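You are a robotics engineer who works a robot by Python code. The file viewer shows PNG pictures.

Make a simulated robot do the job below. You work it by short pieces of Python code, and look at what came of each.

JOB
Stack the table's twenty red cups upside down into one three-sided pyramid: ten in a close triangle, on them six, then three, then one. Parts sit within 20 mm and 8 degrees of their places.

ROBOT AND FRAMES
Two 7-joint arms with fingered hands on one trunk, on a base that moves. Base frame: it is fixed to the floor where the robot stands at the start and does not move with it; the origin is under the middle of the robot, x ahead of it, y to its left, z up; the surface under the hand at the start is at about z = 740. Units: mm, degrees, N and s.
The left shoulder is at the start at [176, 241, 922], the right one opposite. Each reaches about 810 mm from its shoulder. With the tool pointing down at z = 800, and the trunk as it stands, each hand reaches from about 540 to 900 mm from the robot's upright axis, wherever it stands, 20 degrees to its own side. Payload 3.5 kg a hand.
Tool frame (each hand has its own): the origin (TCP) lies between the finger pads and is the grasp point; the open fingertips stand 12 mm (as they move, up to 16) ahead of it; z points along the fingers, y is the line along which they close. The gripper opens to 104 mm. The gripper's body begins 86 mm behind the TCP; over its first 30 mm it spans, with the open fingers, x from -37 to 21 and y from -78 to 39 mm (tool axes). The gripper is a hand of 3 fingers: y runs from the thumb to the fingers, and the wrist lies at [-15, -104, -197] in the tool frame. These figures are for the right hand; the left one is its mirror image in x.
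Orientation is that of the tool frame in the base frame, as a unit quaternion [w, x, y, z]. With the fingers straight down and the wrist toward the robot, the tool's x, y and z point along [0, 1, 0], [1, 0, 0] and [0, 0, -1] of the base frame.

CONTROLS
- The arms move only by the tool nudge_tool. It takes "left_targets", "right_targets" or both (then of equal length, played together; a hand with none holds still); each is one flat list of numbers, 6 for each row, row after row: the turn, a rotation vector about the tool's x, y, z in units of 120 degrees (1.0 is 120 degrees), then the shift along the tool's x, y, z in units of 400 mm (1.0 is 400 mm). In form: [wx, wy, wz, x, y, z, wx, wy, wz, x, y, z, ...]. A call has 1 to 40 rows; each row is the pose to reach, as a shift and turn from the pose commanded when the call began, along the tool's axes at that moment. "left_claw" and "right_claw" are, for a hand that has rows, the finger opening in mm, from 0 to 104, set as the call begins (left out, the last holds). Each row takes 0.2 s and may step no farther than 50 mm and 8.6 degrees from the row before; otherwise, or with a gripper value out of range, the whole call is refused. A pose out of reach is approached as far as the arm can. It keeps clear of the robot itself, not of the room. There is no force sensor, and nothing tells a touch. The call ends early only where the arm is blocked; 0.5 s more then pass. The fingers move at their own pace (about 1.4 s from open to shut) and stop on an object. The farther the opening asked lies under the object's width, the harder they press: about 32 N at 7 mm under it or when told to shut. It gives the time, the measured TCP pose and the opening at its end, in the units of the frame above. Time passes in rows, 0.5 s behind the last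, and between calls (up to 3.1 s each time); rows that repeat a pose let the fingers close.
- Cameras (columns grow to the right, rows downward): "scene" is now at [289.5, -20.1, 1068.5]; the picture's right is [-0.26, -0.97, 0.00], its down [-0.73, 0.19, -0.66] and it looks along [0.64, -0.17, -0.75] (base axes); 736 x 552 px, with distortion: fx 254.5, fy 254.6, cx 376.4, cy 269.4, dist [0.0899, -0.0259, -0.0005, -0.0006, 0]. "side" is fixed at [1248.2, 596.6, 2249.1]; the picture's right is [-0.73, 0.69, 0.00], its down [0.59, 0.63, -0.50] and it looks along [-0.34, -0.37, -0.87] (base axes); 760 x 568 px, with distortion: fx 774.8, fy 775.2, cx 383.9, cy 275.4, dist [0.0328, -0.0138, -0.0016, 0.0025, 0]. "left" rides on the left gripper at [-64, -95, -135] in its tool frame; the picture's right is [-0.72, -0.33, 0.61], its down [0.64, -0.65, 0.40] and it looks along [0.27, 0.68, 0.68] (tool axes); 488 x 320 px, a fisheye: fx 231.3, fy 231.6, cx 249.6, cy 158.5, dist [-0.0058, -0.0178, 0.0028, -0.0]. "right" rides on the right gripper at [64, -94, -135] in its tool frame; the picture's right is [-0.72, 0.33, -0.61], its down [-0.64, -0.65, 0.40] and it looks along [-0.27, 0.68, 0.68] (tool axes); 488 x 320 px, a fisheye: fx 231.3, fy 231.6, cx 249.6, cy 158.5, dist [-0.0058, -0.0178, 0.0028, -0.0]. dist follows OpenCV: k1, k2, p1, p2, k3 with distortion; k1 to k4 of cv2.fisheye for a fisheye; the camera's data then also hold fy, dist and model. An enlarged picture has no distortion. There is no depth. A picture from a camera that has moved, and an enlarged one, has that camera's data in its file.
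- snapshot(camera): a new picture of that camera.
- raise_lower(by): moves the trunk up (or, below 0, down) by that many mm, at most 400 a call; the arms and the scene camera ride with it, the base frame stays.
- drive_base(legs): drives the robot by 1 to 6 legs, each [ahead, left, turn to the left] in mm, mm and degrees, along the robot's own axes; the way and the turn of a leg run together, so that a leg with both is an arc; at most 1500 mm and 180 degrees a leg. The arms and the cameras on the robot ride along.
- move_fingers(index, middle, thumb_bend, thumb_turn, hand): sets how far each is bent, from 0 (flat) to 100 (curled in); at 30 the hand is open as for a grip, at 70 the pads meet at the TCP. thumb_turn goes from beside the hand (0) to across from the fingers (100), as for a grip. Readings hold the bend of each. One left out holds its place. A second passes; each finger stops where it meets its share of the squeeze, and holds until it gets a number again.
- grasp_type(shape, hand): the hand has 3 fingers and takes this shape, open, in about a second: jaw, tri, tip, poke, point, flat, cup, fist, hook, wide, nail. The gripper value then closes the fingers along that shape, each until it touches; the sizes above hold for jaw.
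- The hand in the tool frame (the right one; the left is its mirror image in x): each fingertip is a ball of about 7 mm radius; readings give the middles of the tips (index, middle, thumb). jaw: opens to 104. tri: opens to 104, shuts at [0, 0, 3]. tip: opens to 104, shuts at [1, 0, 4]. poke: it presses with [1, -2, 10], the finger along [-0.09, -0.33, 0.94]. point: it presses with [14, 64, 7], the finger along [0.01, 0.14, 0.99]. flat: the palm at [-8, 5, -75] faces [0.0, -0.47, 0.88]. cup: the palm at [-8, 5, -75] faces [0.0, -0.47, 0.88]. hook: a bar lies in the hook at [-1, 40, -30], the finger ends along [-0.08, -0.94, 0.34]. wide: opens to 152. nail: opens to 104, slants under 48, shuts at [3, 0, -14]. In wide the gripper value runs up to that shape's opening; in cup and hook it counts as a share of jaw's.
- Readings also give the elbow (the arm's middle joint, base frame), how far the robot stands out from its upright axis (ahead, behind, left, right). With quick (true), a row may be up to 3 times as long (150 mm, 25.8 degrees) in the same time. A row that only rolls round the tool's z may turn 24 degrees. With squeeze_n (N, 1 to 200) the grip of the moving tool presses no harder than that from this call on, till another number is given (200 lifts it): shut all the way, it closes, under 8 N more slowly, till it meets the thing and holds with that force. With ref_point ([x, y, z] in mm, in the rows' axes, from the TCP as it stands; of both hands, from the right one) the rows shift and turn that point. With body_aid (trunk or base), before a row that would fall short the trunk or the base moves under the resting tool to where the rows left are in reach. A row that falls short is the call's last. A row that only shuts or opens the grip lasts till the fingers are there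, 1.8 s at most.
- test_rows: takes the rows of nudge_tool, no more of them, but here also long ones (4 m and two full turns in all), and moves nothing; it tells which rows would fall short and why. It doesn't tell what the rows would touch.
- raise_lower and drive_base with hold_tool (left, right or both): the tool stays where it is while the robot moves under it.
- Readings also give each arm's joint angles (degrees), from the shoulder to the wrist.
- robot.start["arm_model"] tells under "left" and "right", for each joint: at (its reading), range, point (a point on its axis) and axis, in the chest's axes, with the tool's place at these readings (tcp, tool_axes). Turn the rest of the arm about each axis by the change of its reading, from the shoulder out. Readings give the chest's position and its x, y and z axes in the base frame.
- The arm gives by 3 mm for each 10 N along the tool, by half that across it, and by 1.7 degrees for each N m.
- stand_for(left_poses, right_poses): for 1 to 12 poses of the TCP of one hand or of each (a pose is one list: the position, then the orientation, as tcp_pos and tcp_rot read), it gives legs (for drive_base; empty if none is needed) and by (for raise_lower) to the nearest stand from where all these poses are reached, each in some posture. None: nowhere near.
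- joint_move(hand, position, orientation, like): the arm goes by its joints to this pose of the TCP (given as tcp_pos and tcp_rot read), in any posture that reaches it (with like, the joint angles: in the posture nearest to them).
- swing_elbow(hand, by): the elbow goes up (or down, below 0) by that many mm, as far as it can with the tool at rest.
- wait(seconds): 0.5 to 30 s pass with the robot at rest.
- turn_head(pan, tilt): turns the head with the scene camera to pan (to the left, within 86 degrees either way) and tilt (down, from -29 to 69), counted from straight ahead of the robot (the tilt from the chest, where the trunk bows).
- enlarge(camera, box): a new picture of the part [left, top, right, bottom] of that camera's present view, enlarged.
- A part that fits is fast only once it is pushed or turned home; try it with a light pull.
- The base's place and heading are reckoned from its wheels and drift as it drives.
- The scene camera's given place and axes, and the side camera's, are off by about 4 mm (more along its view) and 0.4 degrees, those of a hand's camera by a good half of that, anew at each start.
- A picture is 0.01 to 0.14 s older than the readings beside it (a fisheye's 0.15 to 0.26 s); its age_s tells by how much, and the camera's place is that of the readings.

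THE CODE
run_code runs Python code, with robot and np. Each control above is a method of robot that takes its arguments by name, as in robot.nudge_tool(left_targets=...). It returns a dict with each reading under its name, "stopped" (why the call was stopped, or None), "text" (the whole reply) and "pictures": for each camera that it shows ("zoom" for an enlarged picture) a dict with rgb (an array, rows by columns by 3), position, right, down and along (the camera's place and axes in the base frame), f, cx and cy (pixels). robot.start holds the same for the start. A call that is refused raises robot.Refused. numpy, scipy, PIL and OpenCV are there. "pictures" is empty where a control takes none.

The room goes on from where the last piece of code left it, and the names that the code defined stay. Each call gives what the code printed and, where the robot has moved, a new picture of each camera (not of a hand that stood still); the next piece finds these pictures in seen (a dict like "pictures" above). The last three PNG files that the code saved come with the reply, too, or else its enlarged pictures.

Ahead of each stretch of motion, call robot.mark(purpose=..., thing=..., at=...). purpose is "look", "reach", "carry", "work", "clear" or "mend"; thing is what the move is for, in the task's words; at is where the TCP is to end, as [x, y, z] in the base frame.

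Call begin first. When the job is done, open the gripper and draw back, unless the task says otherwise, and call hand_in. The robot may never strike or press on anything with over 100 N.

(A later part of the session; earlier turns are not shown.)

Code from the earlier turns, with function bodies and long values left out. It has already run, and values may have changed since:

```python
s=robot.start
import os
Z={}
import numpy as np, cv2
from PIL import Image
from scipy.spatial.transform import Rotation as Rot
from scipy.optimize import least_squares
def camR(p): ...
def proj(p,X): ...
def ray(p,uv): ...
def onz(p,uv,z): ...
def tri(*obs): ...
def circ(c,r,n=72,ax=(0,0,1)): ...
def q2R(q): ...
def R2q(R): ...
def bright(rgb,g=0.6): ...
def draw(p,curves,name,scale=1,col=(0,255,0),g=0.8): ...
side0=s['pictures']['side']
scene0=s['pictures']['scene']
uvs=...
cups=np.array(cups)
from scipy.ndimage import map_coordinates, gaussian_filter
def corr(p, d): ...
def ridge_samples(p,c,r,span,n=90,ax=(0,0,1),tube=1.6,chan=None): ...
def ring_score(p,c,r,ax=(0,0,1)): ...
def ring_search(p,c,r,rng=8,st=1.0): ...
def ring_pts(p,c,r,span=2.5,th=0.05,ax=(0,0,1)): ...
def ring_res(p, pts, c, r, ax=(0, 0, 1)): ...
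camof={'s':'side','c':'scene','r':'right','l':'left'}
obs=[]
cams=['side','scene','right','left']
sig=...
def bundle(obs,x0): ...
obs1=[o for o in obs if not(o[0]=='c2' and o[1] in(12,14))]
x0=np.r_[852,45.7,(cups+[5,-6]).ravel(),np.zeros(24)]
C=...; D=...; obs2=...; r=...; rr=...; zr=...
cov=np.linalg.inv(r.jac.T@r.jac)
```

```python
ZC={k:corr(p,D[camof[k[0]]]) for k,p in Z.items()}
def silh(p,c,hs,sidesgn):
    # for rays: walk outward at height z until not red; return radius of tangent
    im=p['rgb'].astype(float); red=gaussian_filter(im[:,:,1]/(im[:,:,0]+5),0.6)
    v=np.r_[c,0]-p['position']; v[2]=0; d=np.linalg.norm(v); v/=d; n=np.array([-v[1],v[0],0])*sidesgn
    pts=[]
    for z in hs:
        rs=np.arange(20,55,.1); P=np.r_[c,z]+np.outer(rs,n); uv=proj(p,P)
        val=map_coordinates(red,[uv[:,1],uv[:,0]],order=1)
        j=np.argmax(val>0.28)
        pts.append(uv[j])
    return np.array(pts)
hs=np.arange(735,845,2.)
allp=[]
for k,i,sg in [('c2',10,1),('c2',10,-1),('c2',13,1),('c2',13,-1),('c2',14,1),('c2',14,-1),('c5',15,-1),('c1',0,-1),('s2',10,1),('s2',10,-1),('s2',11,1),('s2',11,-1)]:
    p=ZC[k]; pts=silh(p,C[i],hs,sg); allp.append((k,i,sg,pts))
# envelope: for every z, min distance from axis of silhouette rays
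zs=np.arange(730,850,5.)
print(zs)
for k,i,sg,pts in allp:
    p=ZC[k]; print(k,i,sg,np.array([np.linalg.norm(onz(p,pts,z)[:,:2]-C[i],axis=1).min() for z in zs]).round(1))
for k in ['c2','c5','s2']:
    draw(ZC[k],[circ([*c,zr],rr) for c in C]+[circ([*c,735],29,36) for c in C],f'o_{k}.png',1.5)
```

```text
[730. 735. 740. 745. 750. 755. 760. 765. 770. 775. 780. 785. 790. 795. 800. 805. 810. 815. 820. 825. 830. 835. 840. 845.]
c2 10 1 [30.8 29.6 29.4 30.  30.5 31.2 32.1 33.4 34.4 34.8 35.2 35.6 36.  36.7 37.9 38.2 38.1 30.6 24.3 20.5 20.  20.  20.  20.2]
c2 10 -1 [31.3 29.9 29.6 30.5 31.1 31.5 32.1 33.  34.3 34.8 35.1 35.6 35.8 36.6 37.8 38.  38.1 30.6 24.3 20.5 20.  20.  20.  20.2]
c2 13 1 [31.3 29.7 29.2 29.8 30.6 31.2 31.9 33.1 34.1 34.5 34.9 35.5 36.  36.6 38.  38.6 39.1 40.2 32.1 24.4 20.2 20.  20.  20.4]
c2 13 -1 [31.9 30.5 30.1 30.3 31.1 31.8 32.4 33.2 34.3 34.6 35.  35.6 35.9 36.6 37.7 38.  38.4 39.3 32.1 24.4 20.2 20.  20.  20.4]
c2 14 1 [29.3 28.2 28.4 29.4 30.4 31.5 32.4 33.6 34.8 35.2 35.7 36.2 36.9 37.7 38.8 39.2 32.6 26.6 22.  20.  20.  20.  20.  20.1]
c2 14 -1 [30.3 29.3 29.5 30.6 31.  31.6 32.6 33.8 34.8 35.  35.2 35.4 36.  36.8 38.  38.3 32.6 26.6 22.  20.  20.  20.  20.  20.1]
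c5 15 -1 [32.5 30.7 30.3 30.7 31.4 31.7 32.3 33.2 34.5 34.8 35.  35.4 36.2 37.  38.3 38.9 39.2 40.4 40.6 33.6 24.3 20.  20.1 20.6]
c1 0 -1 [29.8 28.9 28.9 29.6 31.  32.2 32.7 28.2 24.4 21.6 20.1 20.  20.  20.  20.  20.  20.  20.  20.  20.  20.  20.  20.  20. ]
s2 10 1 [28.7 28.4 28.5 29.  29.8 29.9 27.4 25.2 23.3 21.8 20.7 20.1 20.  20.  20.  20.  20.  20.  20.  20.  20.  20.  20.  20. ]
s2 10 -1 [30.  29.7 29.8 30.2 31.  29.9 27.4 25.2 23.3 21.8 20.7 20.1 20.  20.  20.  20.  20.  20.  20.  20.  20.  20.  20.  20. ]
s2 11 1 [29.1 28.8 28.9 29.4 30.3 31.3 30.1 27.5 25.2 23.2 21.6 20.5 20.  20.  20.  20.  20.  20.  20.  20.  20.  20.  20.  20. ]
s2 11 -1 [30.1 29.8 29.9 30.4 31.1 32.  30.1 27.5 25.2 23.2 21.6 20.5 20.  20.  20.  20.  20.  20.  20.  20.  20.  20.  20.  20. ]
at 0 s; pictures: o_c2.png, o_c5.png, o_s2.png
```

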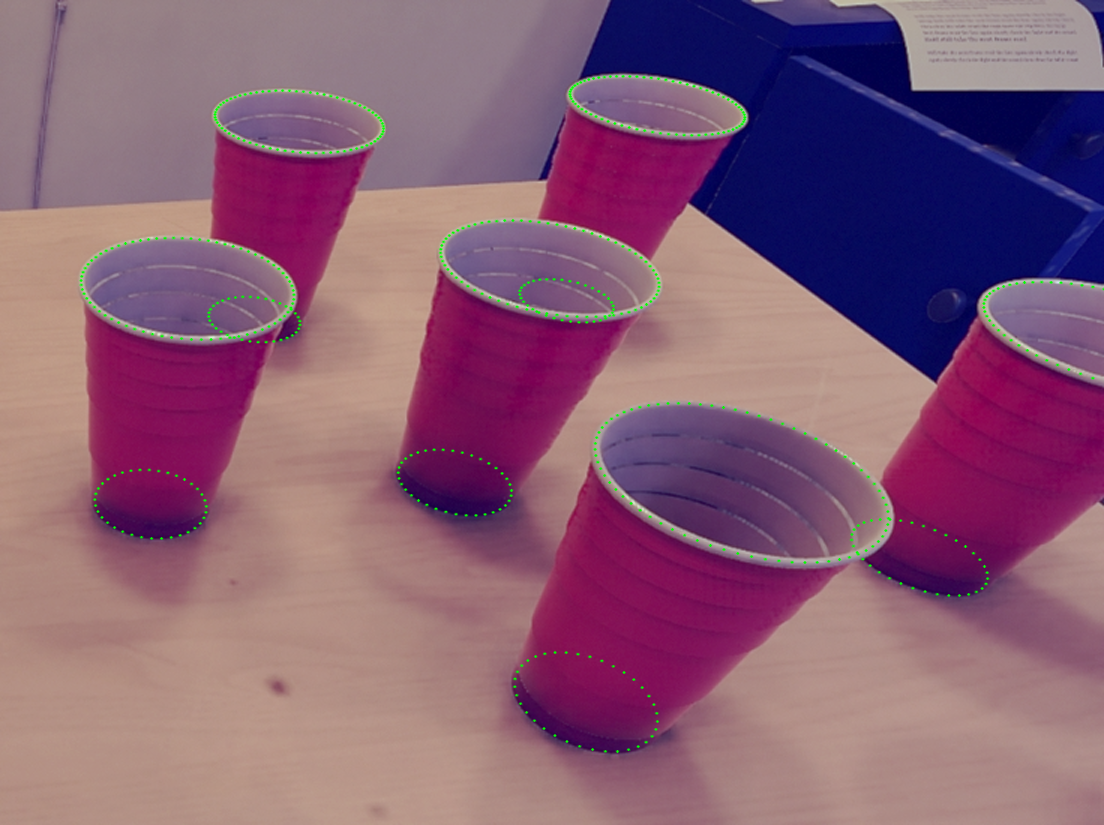

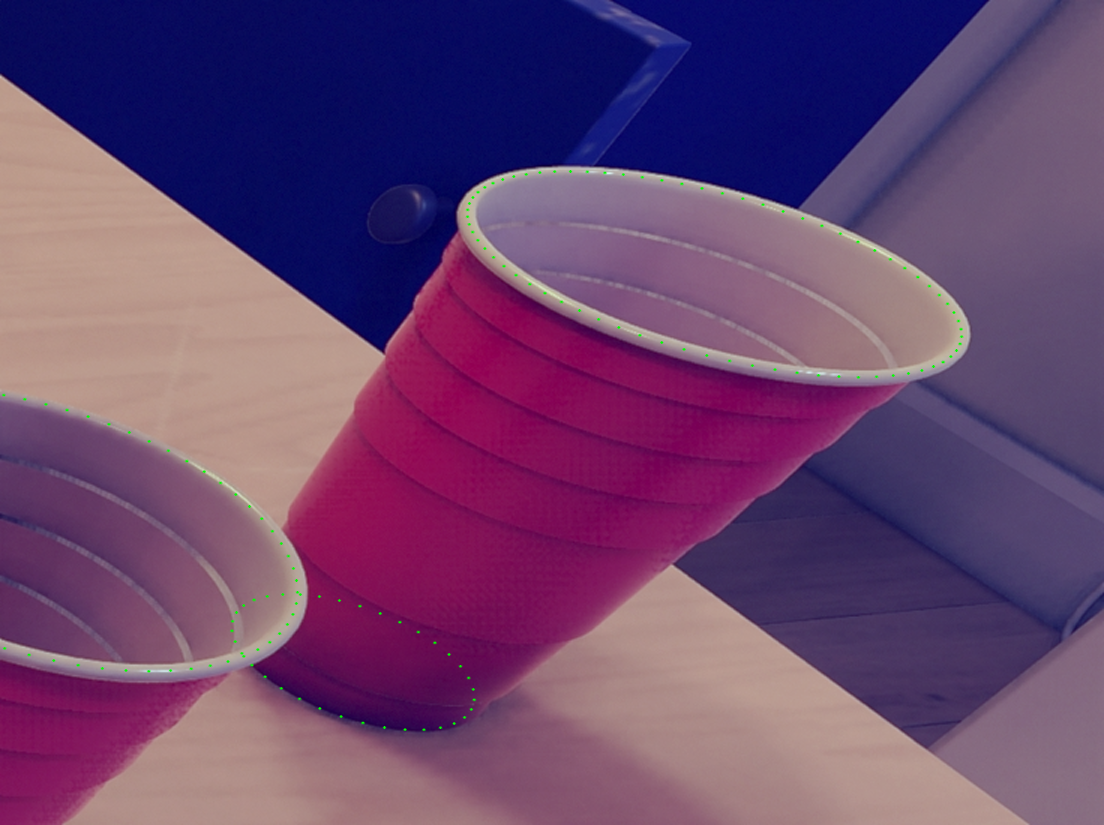

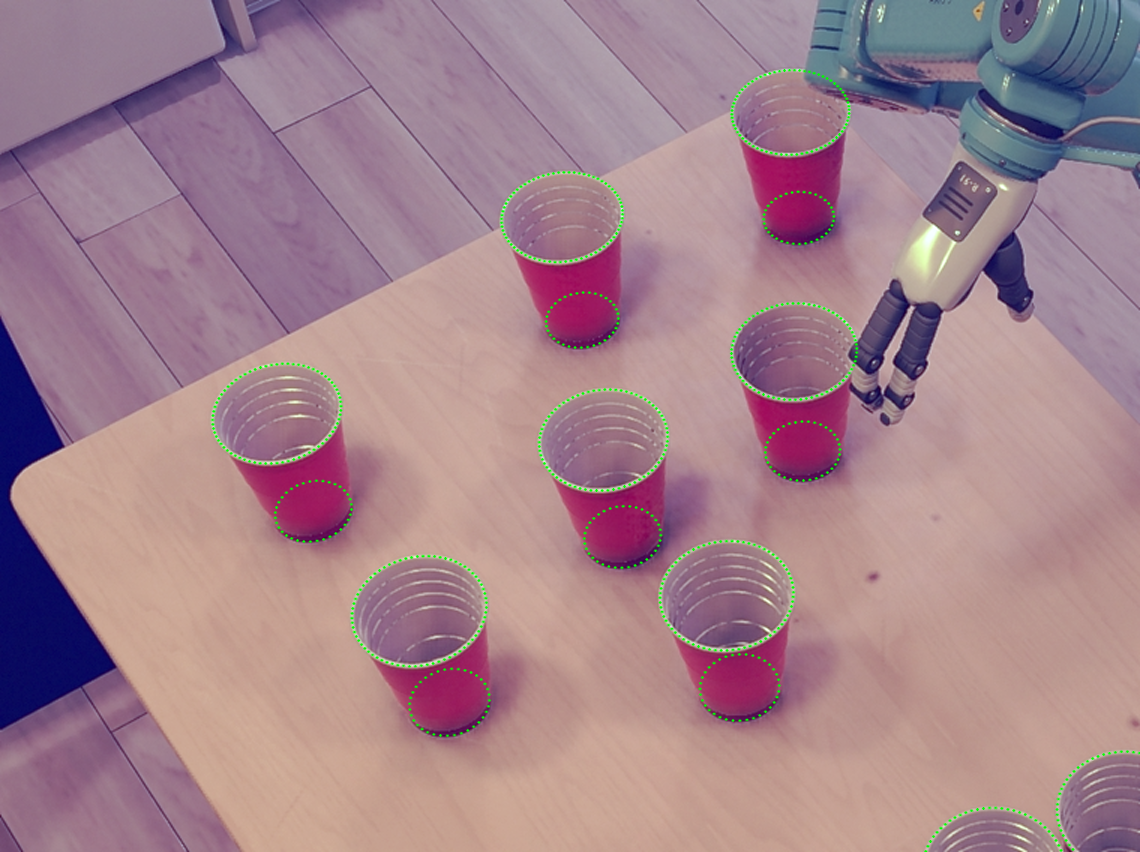

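```python
sideC=corr(side0,D['side']); sceneC=corr(scene0,D['scene'])
print(onz(sideC,[(88,175),(200,115),(312,60),(390,100),(480,195),(600,315),(705,428),(640,490),(550,567),(345,567),(220,380),(130,245)],735))
print(onz(sceneC,[(0,513),(300,465),(500,433),(735,402),(310,145),(500,132)],735))
# top-down mosaic
xs=np.arange(1150,150,-1.5);ys=np.arange(800,-900,-1.5)
X,Y=np.meshgrid(xs,ys,indexing='ij');uv=proj(sideC,np.c_[X.ravel(),Y.ravel(),np.full(X.size,735)]).astype(np.float32)
im=cv2.remap(bright(side0['rgb'],.8),uv[:,0].reshape(X.shape),uv[:,1].reshape(X.shape),cv2.INTER_LINEAR)
for x in range(200,1150,100): cv2.line(im,(0,int((1150-x)/1.5)),(im.shape[1],int((1150-x)/1.5)),(255,255,0),1);cv2.putText(im,str(x),(0,int((1150-x)/1.5)),0,.4,(255,255,255))
for y in range(-800,800,100): cv2.line(im,(int((800-y)/1.5),0),(int((800-y)/1.5),im.shape[0]),(255,255,0),1);cv2.putText(im,str(y),(int((800-y)/1.5),12),0,.4,(255,255,255))
for i,c in enumerate(C):
    cv2.circle(im,(int((800-c[1])/1.5),int((1150-c[0])/1.5)),int(47.5/1.5),(0,255,0),1);cv2.putText(im,str(i),(int((800-c[1])/1.5)-8,int((1150-c[0])/1.5)+5),0,.6,(255,255,255),2)
Image.fromarray(im).save('top.png')
a=robot.enlarge(camera='side',box=[320,0,480,170]);b=robot.enlarge(camera='side',box=[520,80,760,290])
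Image.fromarray(bright(a['pictures']['zoom']['rgb'])).save('a.png');Image.fromarray(bright(b['pictures']['zoom']['rgb'])).save('b.png')
Z['sa']=a['pictures']['zoom'];Z['sb']=b['pictures']['zoom']
```

```text
[[ 991.4  -749.87  735.  ]
 [ 677.6  -720.58  735.  ]
 [ 342.58 -672.84  735.  ]
 [ 286.54 -426.07  735.  ]
 [ 335.37  -57.88  735.  ]
 [ 378.54  343.05  735.  ]
 [ 425.25  647.82  735.  ]
 [ 620.09  636.91  735.  ]
 [ 854.7   612.38  735.  ]
 [1132.35  356.1   735.  ]
 [1079.    -99.81  735.  ]
 [1029.66 -510.4   735.  ]]
[[ 373.85  314.25  735.  ]
 [ 340.45   43.13  735.  ]
 [ 313.99 -169.4   735.  ]
 [ 278.95 -444.57  735.  ]
 [1081.09  -31.91  735.  ]
 [1014.91 -600.8   735.  ]]
at 0 s; pictures: top.png, a.png, b.png
```

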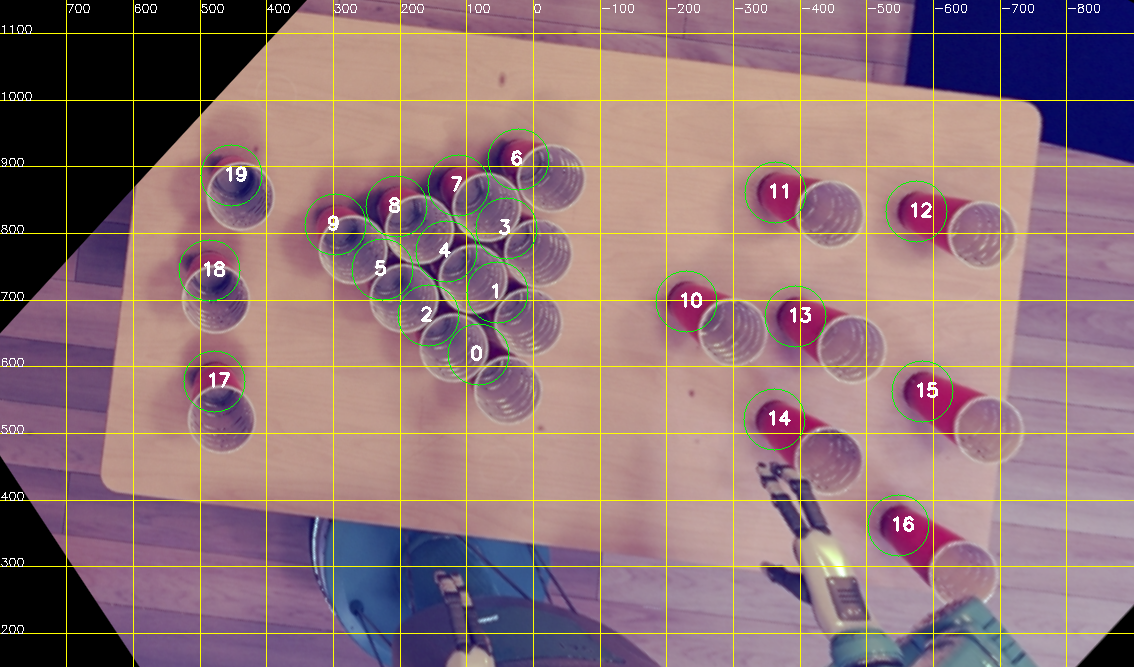

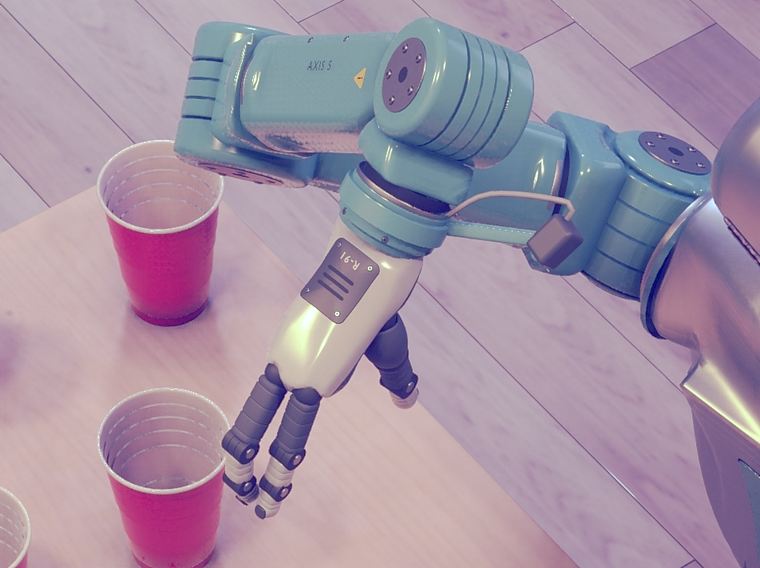

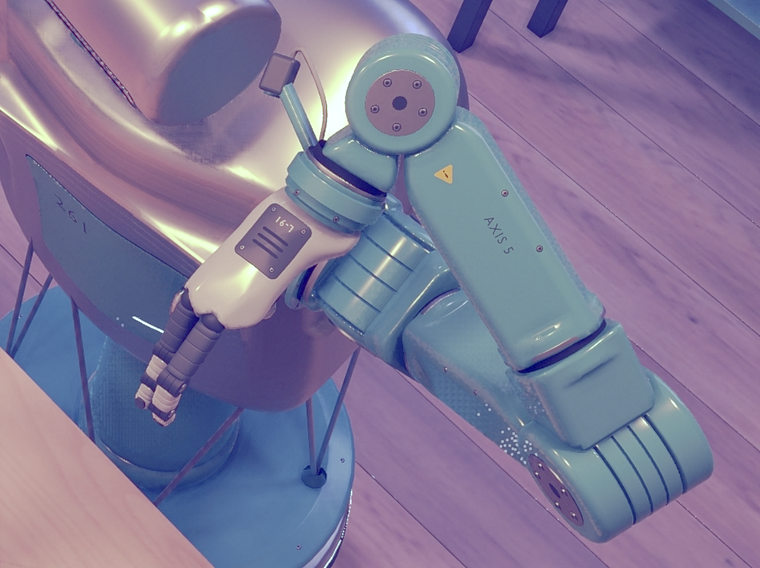

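```python
import time; print(os.cpu_count())
open('/workdir/kin.py','w').write('''
AM=robot.start['arm_model']
def _sk(a): return np.array([[0,-a[2],a[1]],[a[2],0,-a[0]],[-a[1],a[0],0]])
class Arm:
    def __init__(s,h):
        m=AM[h]; s.h=h; s.q0=np.array(m['at']); s.rng=np.array(m['range']); s.p=np.array(m['point']); a=np.array(m['axis']); s.a=a/np.linalg.norm(a,axis=1)[:,None]
        s.K=[_sk(x) for x in s.a]; s.K2=[k@k for k in s.K]
        s.t=np.array(m['tcp']); u,_,vt=np.linalg.svd(np.array(m['tool_axes']).T); s.R=u@vt
    def fk(s,q,ch):
        R=ch[1].copy(); t=ch[0].copy(); P=np.zeros((7,3));A=np.zeros((7,3))
        d=np.radians(np.asarray(q)-s.q0)
        for i in range(7):
            P[i]=R@s.p[i]+t; A[i]=R@s.a[i]
            R=R@(np.eye(3)+np.sin(d[i])*s.K[i]+(1-np.cos(d[i]))*s.K2[i]); t=P[i]-R@s.p[i]
        return R@s.t+t,R@s.R,P,A
ARM={h:Arm(h) for h in('left','right')}
def chest(r):
    u,_,vt=np.linalg.svd(np.array(r['chest axes']).T); return np.array(r['chest position'],float),u@vt
''')
exec(open('/workdir/kin.py').read())
ch0=chest(s)
for h in ARM:
    t,R,P,A=ARM[h].fk(s[h+'_joint angles'],ch0); print(h,t,R,P,sep='\n')
    print(np.linalg.norm(P[3]-P[1]),np.linalg.norm(P[5]-P[3]))
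    t,R,P,A=ARM[h].fk(np.zeros(7),(np.zeros(3),np.eye(3))); print('zero',t,R,P,A,sep='\n')
dn=[0,.7071,.7071,0]
for pos in [[911,22,835],[650,-60,1195],[650,0,1080],[650,0,960],[886,452,835]]:
    print(pos,robot.stand_for(left_poses=[pos+dn])['text'])
r=robot.test_rows(left_targets=[0,0,0,(82-221)/400,(618-417)/400,(1048-835)/400]);print(r)
```

```text
2
left
[ 418.11  220.76 1047.06]
[[-0.  1.  0.]
 [ 1.  0.  0.]
 [ 0.  0. -1.]]
[[ 175.97  173.7   921.82]
 [ 175.97  240.7   921.82]
 [ 214.13  312.01  962.37]
 [ 308.54  462.33 1080.28]
 [ 319.16  398.38 1147.73]
 [ 313.52  235.6  1244.19]
 [ 346.7   235.67 1200.26]]
302.99683137491377 279.8168675241473
zero
[ -15.11  225.48 -800.32]
[[ 0.   0.8 -0.6]
 [ 1.   0.   0. ]
 [ 0.  -0.6 -0.8]]
[[  20.    173.5     0.  ]
 [  20.    240.5     0.  ]
 [  20.    240.52  -90.48]
 [  48.75  240.56 -301.63]
 [  20.07  240.52 -390.67]
 [  20.13  240.53 -579.97]
 [  20.16  240.58 -635.03]]
[[ 0. -1.  0.]
 [ 1.  0. -0.]
 [ 0. -0.  1.]
 [-0. -1. -0.]
 [-0. -0.  1.]
 [-0. -1. -0.]
 [-0. -0.  1.]]
right
[ 542.25 -164.2  1036.72]
[[-0.  1. -0.]
 [ 1.  0. -0.]
 [-0. -0. -1.]]
[[ 175.97 -173.3   921.82]
 [ 175.97 -240.3   921.82]
 [ 241.1  -292.35  956.93]
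 [ 399.11 -393.21 1058.23]
 [ 426.23 -332.93 1124.48]
 [ 437.99 -179.02 1234.06]
 [ 471.15 -179.15 1190.11]]
302.9589574763478 279.83375912795435
zero
[ -15.35 -225.4  -800.31]
[[-0.   0.8 -0.6]
 [ 1.   0.  -0. ]
 [-0.  -0.6 -0.8]]
[[  20.   -173.5     0.  ]
 [  20.   -240.5     0.  ]
 [  19.98 -240.54  -90.47]
 [  48.78 -240.58 -301.59]
 [  20.01 -240.51 -390.64]
 [  20.05 -240.45 -579.95]
 [  20.01 -240.56 -635.  ]]
[[ 0. -1.  0.]
 [-1.  0.  0.]
 [-0. -0. -1.]
 [ 0. -1.  0.]
 [-0. -0. -1.]
 [ 0. -1. -0.]
 [-0. -0. -1.]]
[911, 22, 835] legs: [[150.0, 0.0, 0.0], [0.0, 0.0, -30.0]]
by: 100.0
[650, -60, 1195] legs: [[150.0, -75.0, 0.0]]
by: 200.0
[650, 0, 1080] legs: [[75.0, -75.0, 0.0]]
by: 100.0
[650, 0, 960] legs: [[0.0, -75.0, 0.0]]
by: 0.0
[886, 452, 835] legs: [[150.0, 150.0, 0.0], [0.0, 0.0, -15.0]]
by: 100.0
{'stopped': None, 'text': 'every row is in reach\nleft fingertips at the last pose, as now bent (base frame): [[677.0, 75.0, 831.0], [678.0, 92.0, 830.0], [560.0, 81.0, 832.0]]', 'every row is in reach': '', 'left fingertips at the last pose, as now bent (base frame)': [[677.0, 75.0, 831.0], [678.0, 92.0, 830.0], [560.0, 81.0, 832.0]], 'pictures': {}}
at 0 s; pictures: scene, side
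```

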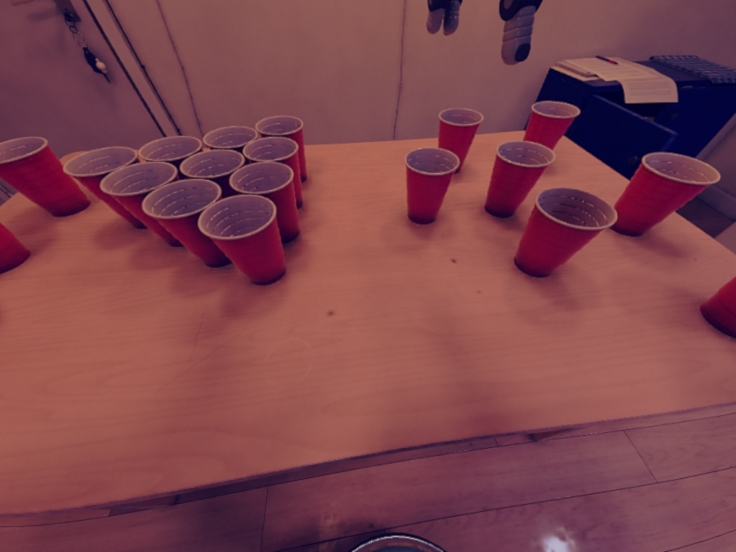

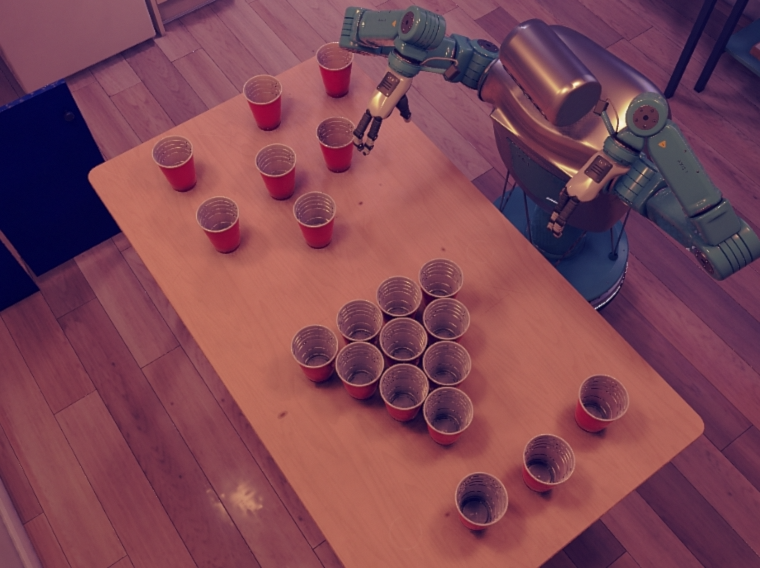

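```python
def rows_from(p0,R0,poses):
    out=[]
    for p,R in poses:
        w=Rot.from_matrix(R0.T@R).as_rotvec(degrees=True)/120; d=R0.T@(np.asarray(p)-p0)/400
        out+= [float(x) for x in np.r_[w,d]]
    return out
pL=np.array(s['left_tcp_pos']);RD=q2R(dn)
for pos in [[800,240,835],[840,240,835],[860,240,835],[880,240,835],[900,240,835],[950,240,835],[650,240,1200],[650,240,1300],[750,240,1200],[500,240,835],[420,240,835],[350,240,835]]:
    try: print(pos,robot.test_rows(left_targets=rows_from(pL,RD,[(pos,RD)]))['text'].split('\nleft fingertips')[0])
    except robot.Refused as e: print(pos,'refused',e)
a=robot.enlarge(camera='side',box=[460,0,700,340]);Image.fromarray(bright(a['pictures']['zoom']['rgb'])).save('a.png');Z['sc']=a['pictures']['zoom']
a=robot.enlarge(camera='scene',box=[200,380,600,552]);Image.fromarray(bright(a['pictures']['zoom']['rgb'])).save('b.png');Z['cb']=a['pictures']['zoom']
Image.fromarray(cv2.resize(bright(s['pictures']['left']['rgb']),None,fx=2,fy=2,interpolation=cv2.INTER_CUBIC)).save('c.png')
```

```text
[800, 240, 835] every row is in reach
[840, 240, 835] every row is in reach
[860, 240, 835] left hand would fall short: row 1 (row 1: the arm is stretched; short by 9.0 mm and 0.0 degrees; no clear posture reaches the last pose from here; it does with the base 100.0 mm ahead and 0.0 to the left; it does with the tool turned by [0.0, -15.0, 0.0] degrees about the base axes; with body_aid the robot looks for a place from which the rows are in reach)
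[880, 240, 835] left hand would fall short: row 1 (row 1: the arm is stretched; short by 34.0 mm and 0.0 degrees; no clear posture reaches the last pose from here; it does with the base 100.0 mm ahead and 0.0 to the left; it does with the tool turned by [21.0, -21.0, 0.0] degrees about the base axes; with body_aid the robot looks for a place from which the rows are in reach)
[900, 240, 835] left hand would fall short: row 1 (row 1: the arm is stretched; short by 57.0 mm and 0.0 degrees; no clear posture reaches the last pose from here; it does with the base 100.0 mm ahead and 0.0 to the left; it does with the tool turned by [0.0, -30.0, 0.0] degrees about the base axes; with body_aid the robot looks for a place from which the rows are in reach)
[950, 240, 835] left hand would fall short: row 1 (row 1: the arm is stretched; short by 115.0 mm and 0.0 degrees; no clear posture reaches the last pose from here; it does with the base 200.0 mm ahead and 0.0 to the left; with body_aid the robot looks for a place from which the rows are in reach)
[650, 240, 1200] left hand would fall short: row 1 (row 1: joint 1 at its end (1 is at the shoulder); short by 18.0 mm and 0.0 degrees; the last pose is in reach with the trunk moved by 50.0 mm; with body_aid the robot looks for a place from which the rows are in reach)
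[650, 240, 1300] left hand would fall short: row 1 (row 1: joint 1, 6 at its end (1 is at the shoulder); short by 160.0 mm and 0.0 degrees; the last pose is in reach with the trunk moved by 250.0 mm; with body_aid the robot looks for a place from which the rows are in reach)
[750, 240, 1200] left hand would fall short: row 1 (row 1: the arm is stretched; short by 92.0 mm and 0.0 degrees; no clear posture reaches the last pose from here; it does with the base 100.0 mm ahead and 0.0 to the left and the trunk moved by 300.0; with body_aid the robot looks for a place from which the rows are in reach)
[500, 240, 835] every row is in reach
[420, 240, 835] left hand would fall short: row 1 (row 1: joint 4 at its end (1 is at the shoulder); short by 80.0 mm and 0.0 degrees; the last pose is in reach with the trunk moved by 200.0 mm; with body_aid the robot looks for a place from which the rows are in reach)
[350, 240, 835] left hand would fall short: row 1 (row 1: joint 4 at its end (1 is at the shoulder); short by 108.0 mm and 0.0 degrees; the last pose is in reach with the trunk moved by 300.0 mm; with body_aid the robot looks for a place from which the rows are in reach)
at 0 s; pictures: scene, side, a.png, b.png, c.png
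```

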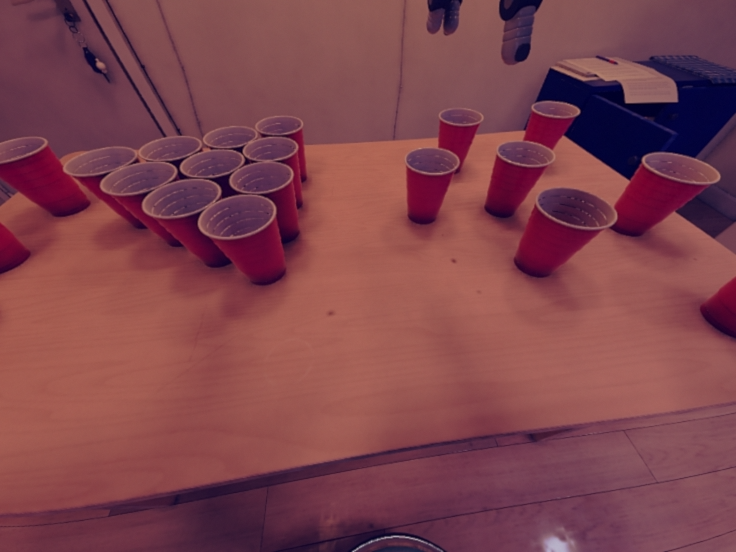

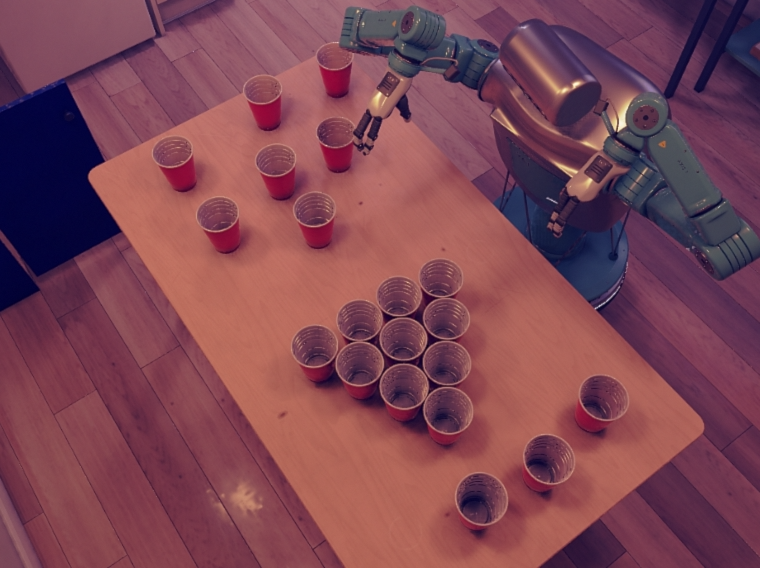

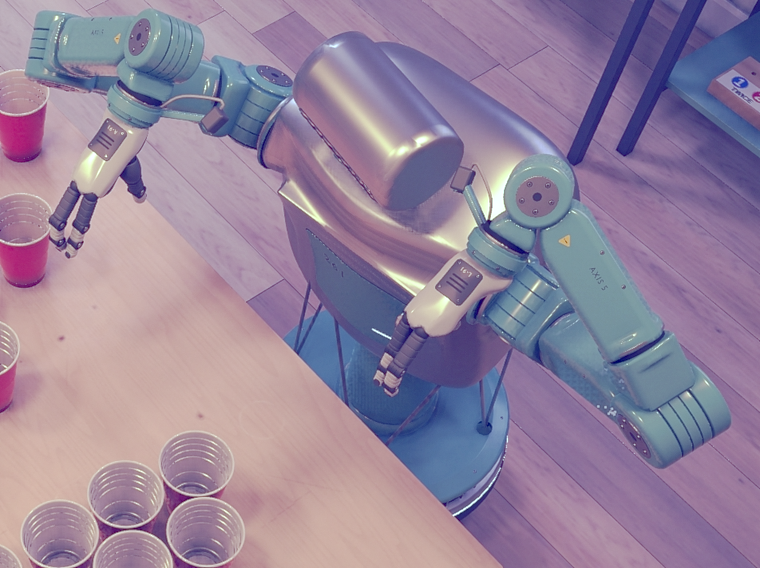

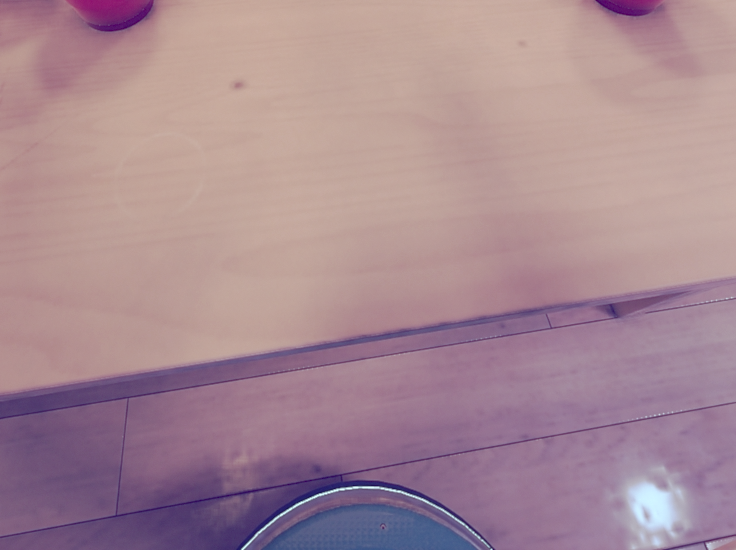

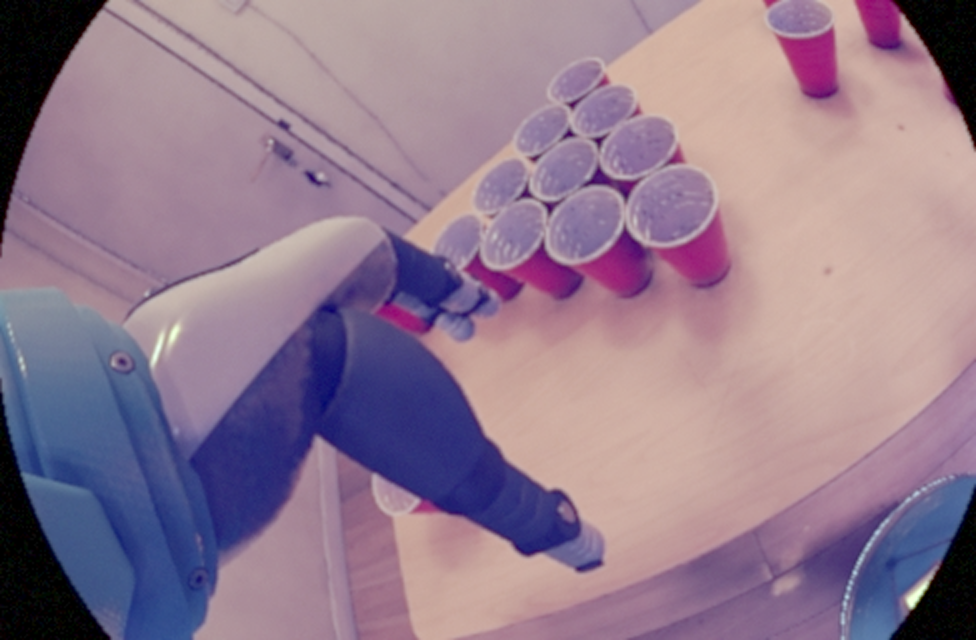

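```python
import re
def probe(W,ang):
    # hand axis in the x-z plane at elevation ang, camera side inward
    a=np.radians(ang); ax=np.array([np.cos(a),0,np.sin(a)]); x=np.array([0,1.,0]); n=np.cross(ax,x)
    zt=0.8*ax-0.6*n; yt=np.cross(zt,x); R=np.c_[x,yt,zt]
    p=np.array(W)-R@np.array([15,-104.4,-197.2])
    t=robot.test_rows(left_targets=rows_from(pL,RD,[(p,R)]))['text']
    if 'every row' in t or 'another posture' in t: return 0,t
    m=re.search(r'in reach with the trunk moved by (-?[\d.]+)',t)
    return (float(m.group(1)) if m else None),t
t0=time.time()
for x in [150,400,520]:
    out=[]
    for z in range(1300,2000,50):
        v,t=probe([x,240,z],np.degrees(np.arctan2(np.sqrt(580**2-(x-80)**2),x-80))-30); out.append((z,v))
    print(x,out,time.time()-t0)
print(onz(corr(Z['cb'],D['scene']),[(612,308),(620,316)],0), onz(corr(Z['cb'],D['scene']),[(362,482)],150))
```

```text
150 [(1300, 0), (1350, 0), (1400, 0), (1450, 50.0), (1500, 100.0), (1550, 100.0), (1600, 150.0), (1650, 200.0), (1700, 250.0), (1750, 300.0), (1800, 350.0), (1850, 400.0), (1900, 450.0), (1950, 500.0)] 8.344335317611694
400 [(1300, 0), (1350, 0), (1400, 0), (1450, 0), (1500, 150.0), (1550, 200.0), (1600, 250.0), (1650, 300.0), (1700, 400.0), (1750, 450.0), (1800, 500.0), (1850, 550.0), (1900, 600.0), (1950, 650.0)] 16.484278202056885
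520 [(1300, 0), (1350, 0), (1400, 100.0), (1450, 200.0), (1500, 300.0), (1550, 250.0), (1600, 450.0), (1650, 500.0), (1700, 600.0), (1750, 650.0), (1800, 700.0), (1850, 650.0), (1900, 700.0), (1950, None)] 25.788959741592407
[[ 322.24 -584.28    0.  ]
 [ 307.44 -590.75    0.  ]] [[228.08 -58.13 150.  ]]
at 0 s; pictures: scene, side
```

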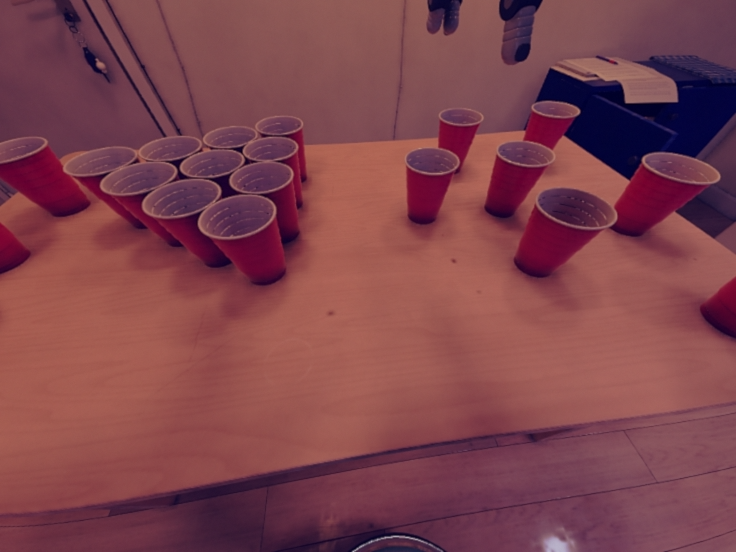

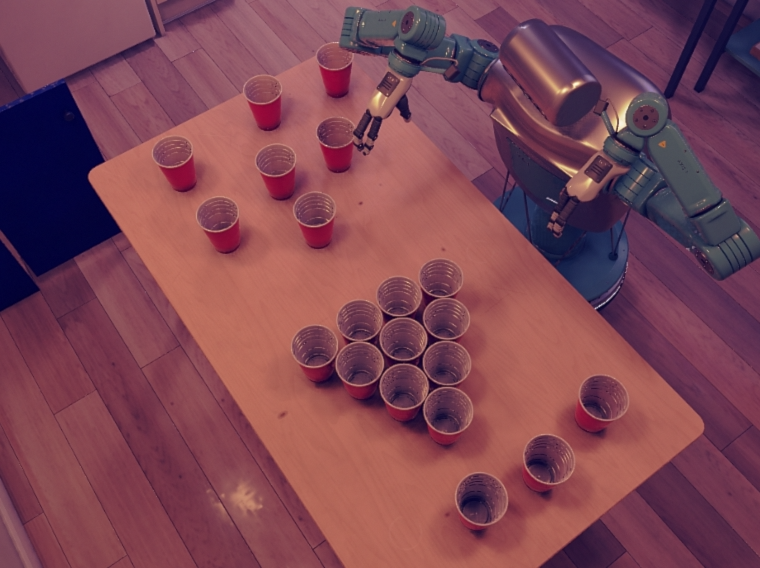

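```python
robot.mark(purpose='reach',thing='red cups (take a working height at the table)',at=[542,-164,1038])
r=robot.raise_lower(by=200,hold_tool='both'); print(r['text'])
LOG=[r]
```

```text
t: 3.7
left_tcp_pos: [418.9, 219.7, 1045.9]
left_tcp_rot: [-0.001, 0.707, 0.707, -0.001]
left_width: 103.7
left_shape: jaw
left_bend: [30.0, 30.0, 30.0, 97.0]
left_fingertips: [[-6.0, 57.3, 3.2], [10.9, 59.3, 3.7], [-0.1, -58.9, 2.1]]
left_joint angles: [125.9, 63.9, -87.1, 140.2, 80.3, -88.9, 76.3]
left_elbow: [229.8, 500.7, 1195.8]
right_tcp_pos: [542.5, -164.8, 1036.8]
right_tcp_rot: [-0.001, 0.707, 0.707, -0.001]
right_width: 103.6
right_shape: jaw
right_bend: [30.0, 30.0, 30.0, 97.0]
right_fingertips: [[5.3, 58.3, 3.4], [-10.4, 59.7, 4.0], [-0.2, -59.4, 1.3]]
right_joint angles: [108.1, 43.1, -77.8, 112.7, 66.7, -90.1, 67.2]
right_elbow: [324.1, -428.6, 1163.3]
trunk travel left (down, up): [-225.0, 529.0]
robot x, y, heading: [2.3, -0.5, 0.1]
stands out: [619.0, 240.0, 560.0, 492.0]
chest position: [70.0, -0.2, 1131.6]
chest axes: [[0.9809, 0.0, -0.1945], [0.0, 1.0, 0.0], [0.1945, 0.0, 0.9809]]
head pan, tilt: [-14.8, 48.9]
at 4 s; pictures: scene, side
```

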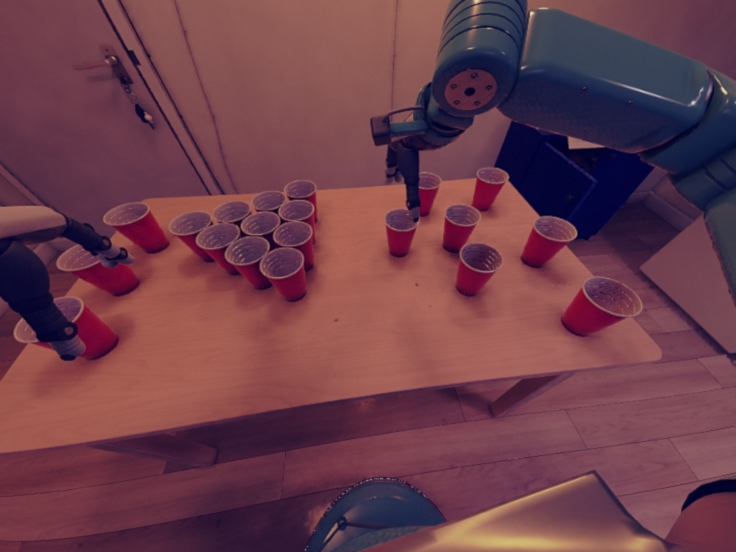

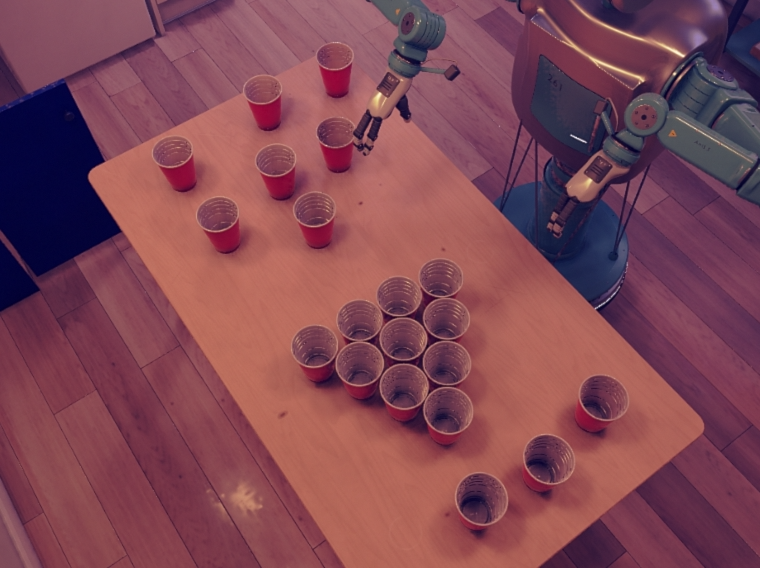

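```python
a=robot.enlarge(camera='side',box=[470,70,690,300]);Z['sd']=a['pictures']['zoom']
p=corr(Z['sd'],D['side'])
cur=[circ([2,0,z],r_,72) for z,r_ in [(150,240)]]
draw(p,cur+[[[x,0,735] for x in range(0,340,20)]],'a.png',1.5)
sc1=corr(seen['scene'],D['scene']);print(sc1['position'],sc1['along'])
print(onz(sc1,[(342,521)],190),onz(sc1,[(215,460),(492,410)],0))
draw(sc1,[circ([*c,zr],rr,24) for c in C],'b.png',1.5)
```

```text
[ 183.01  -25.19 1282.58] [ 0.63 -0.16 -0.76]
[[166.05  83.09 190.  ]] [[ 459.49  552.04    0.  ]
 [ 334.26 -591.79    0.  ]]
at 4 s; pictures: a.png, b.png
```

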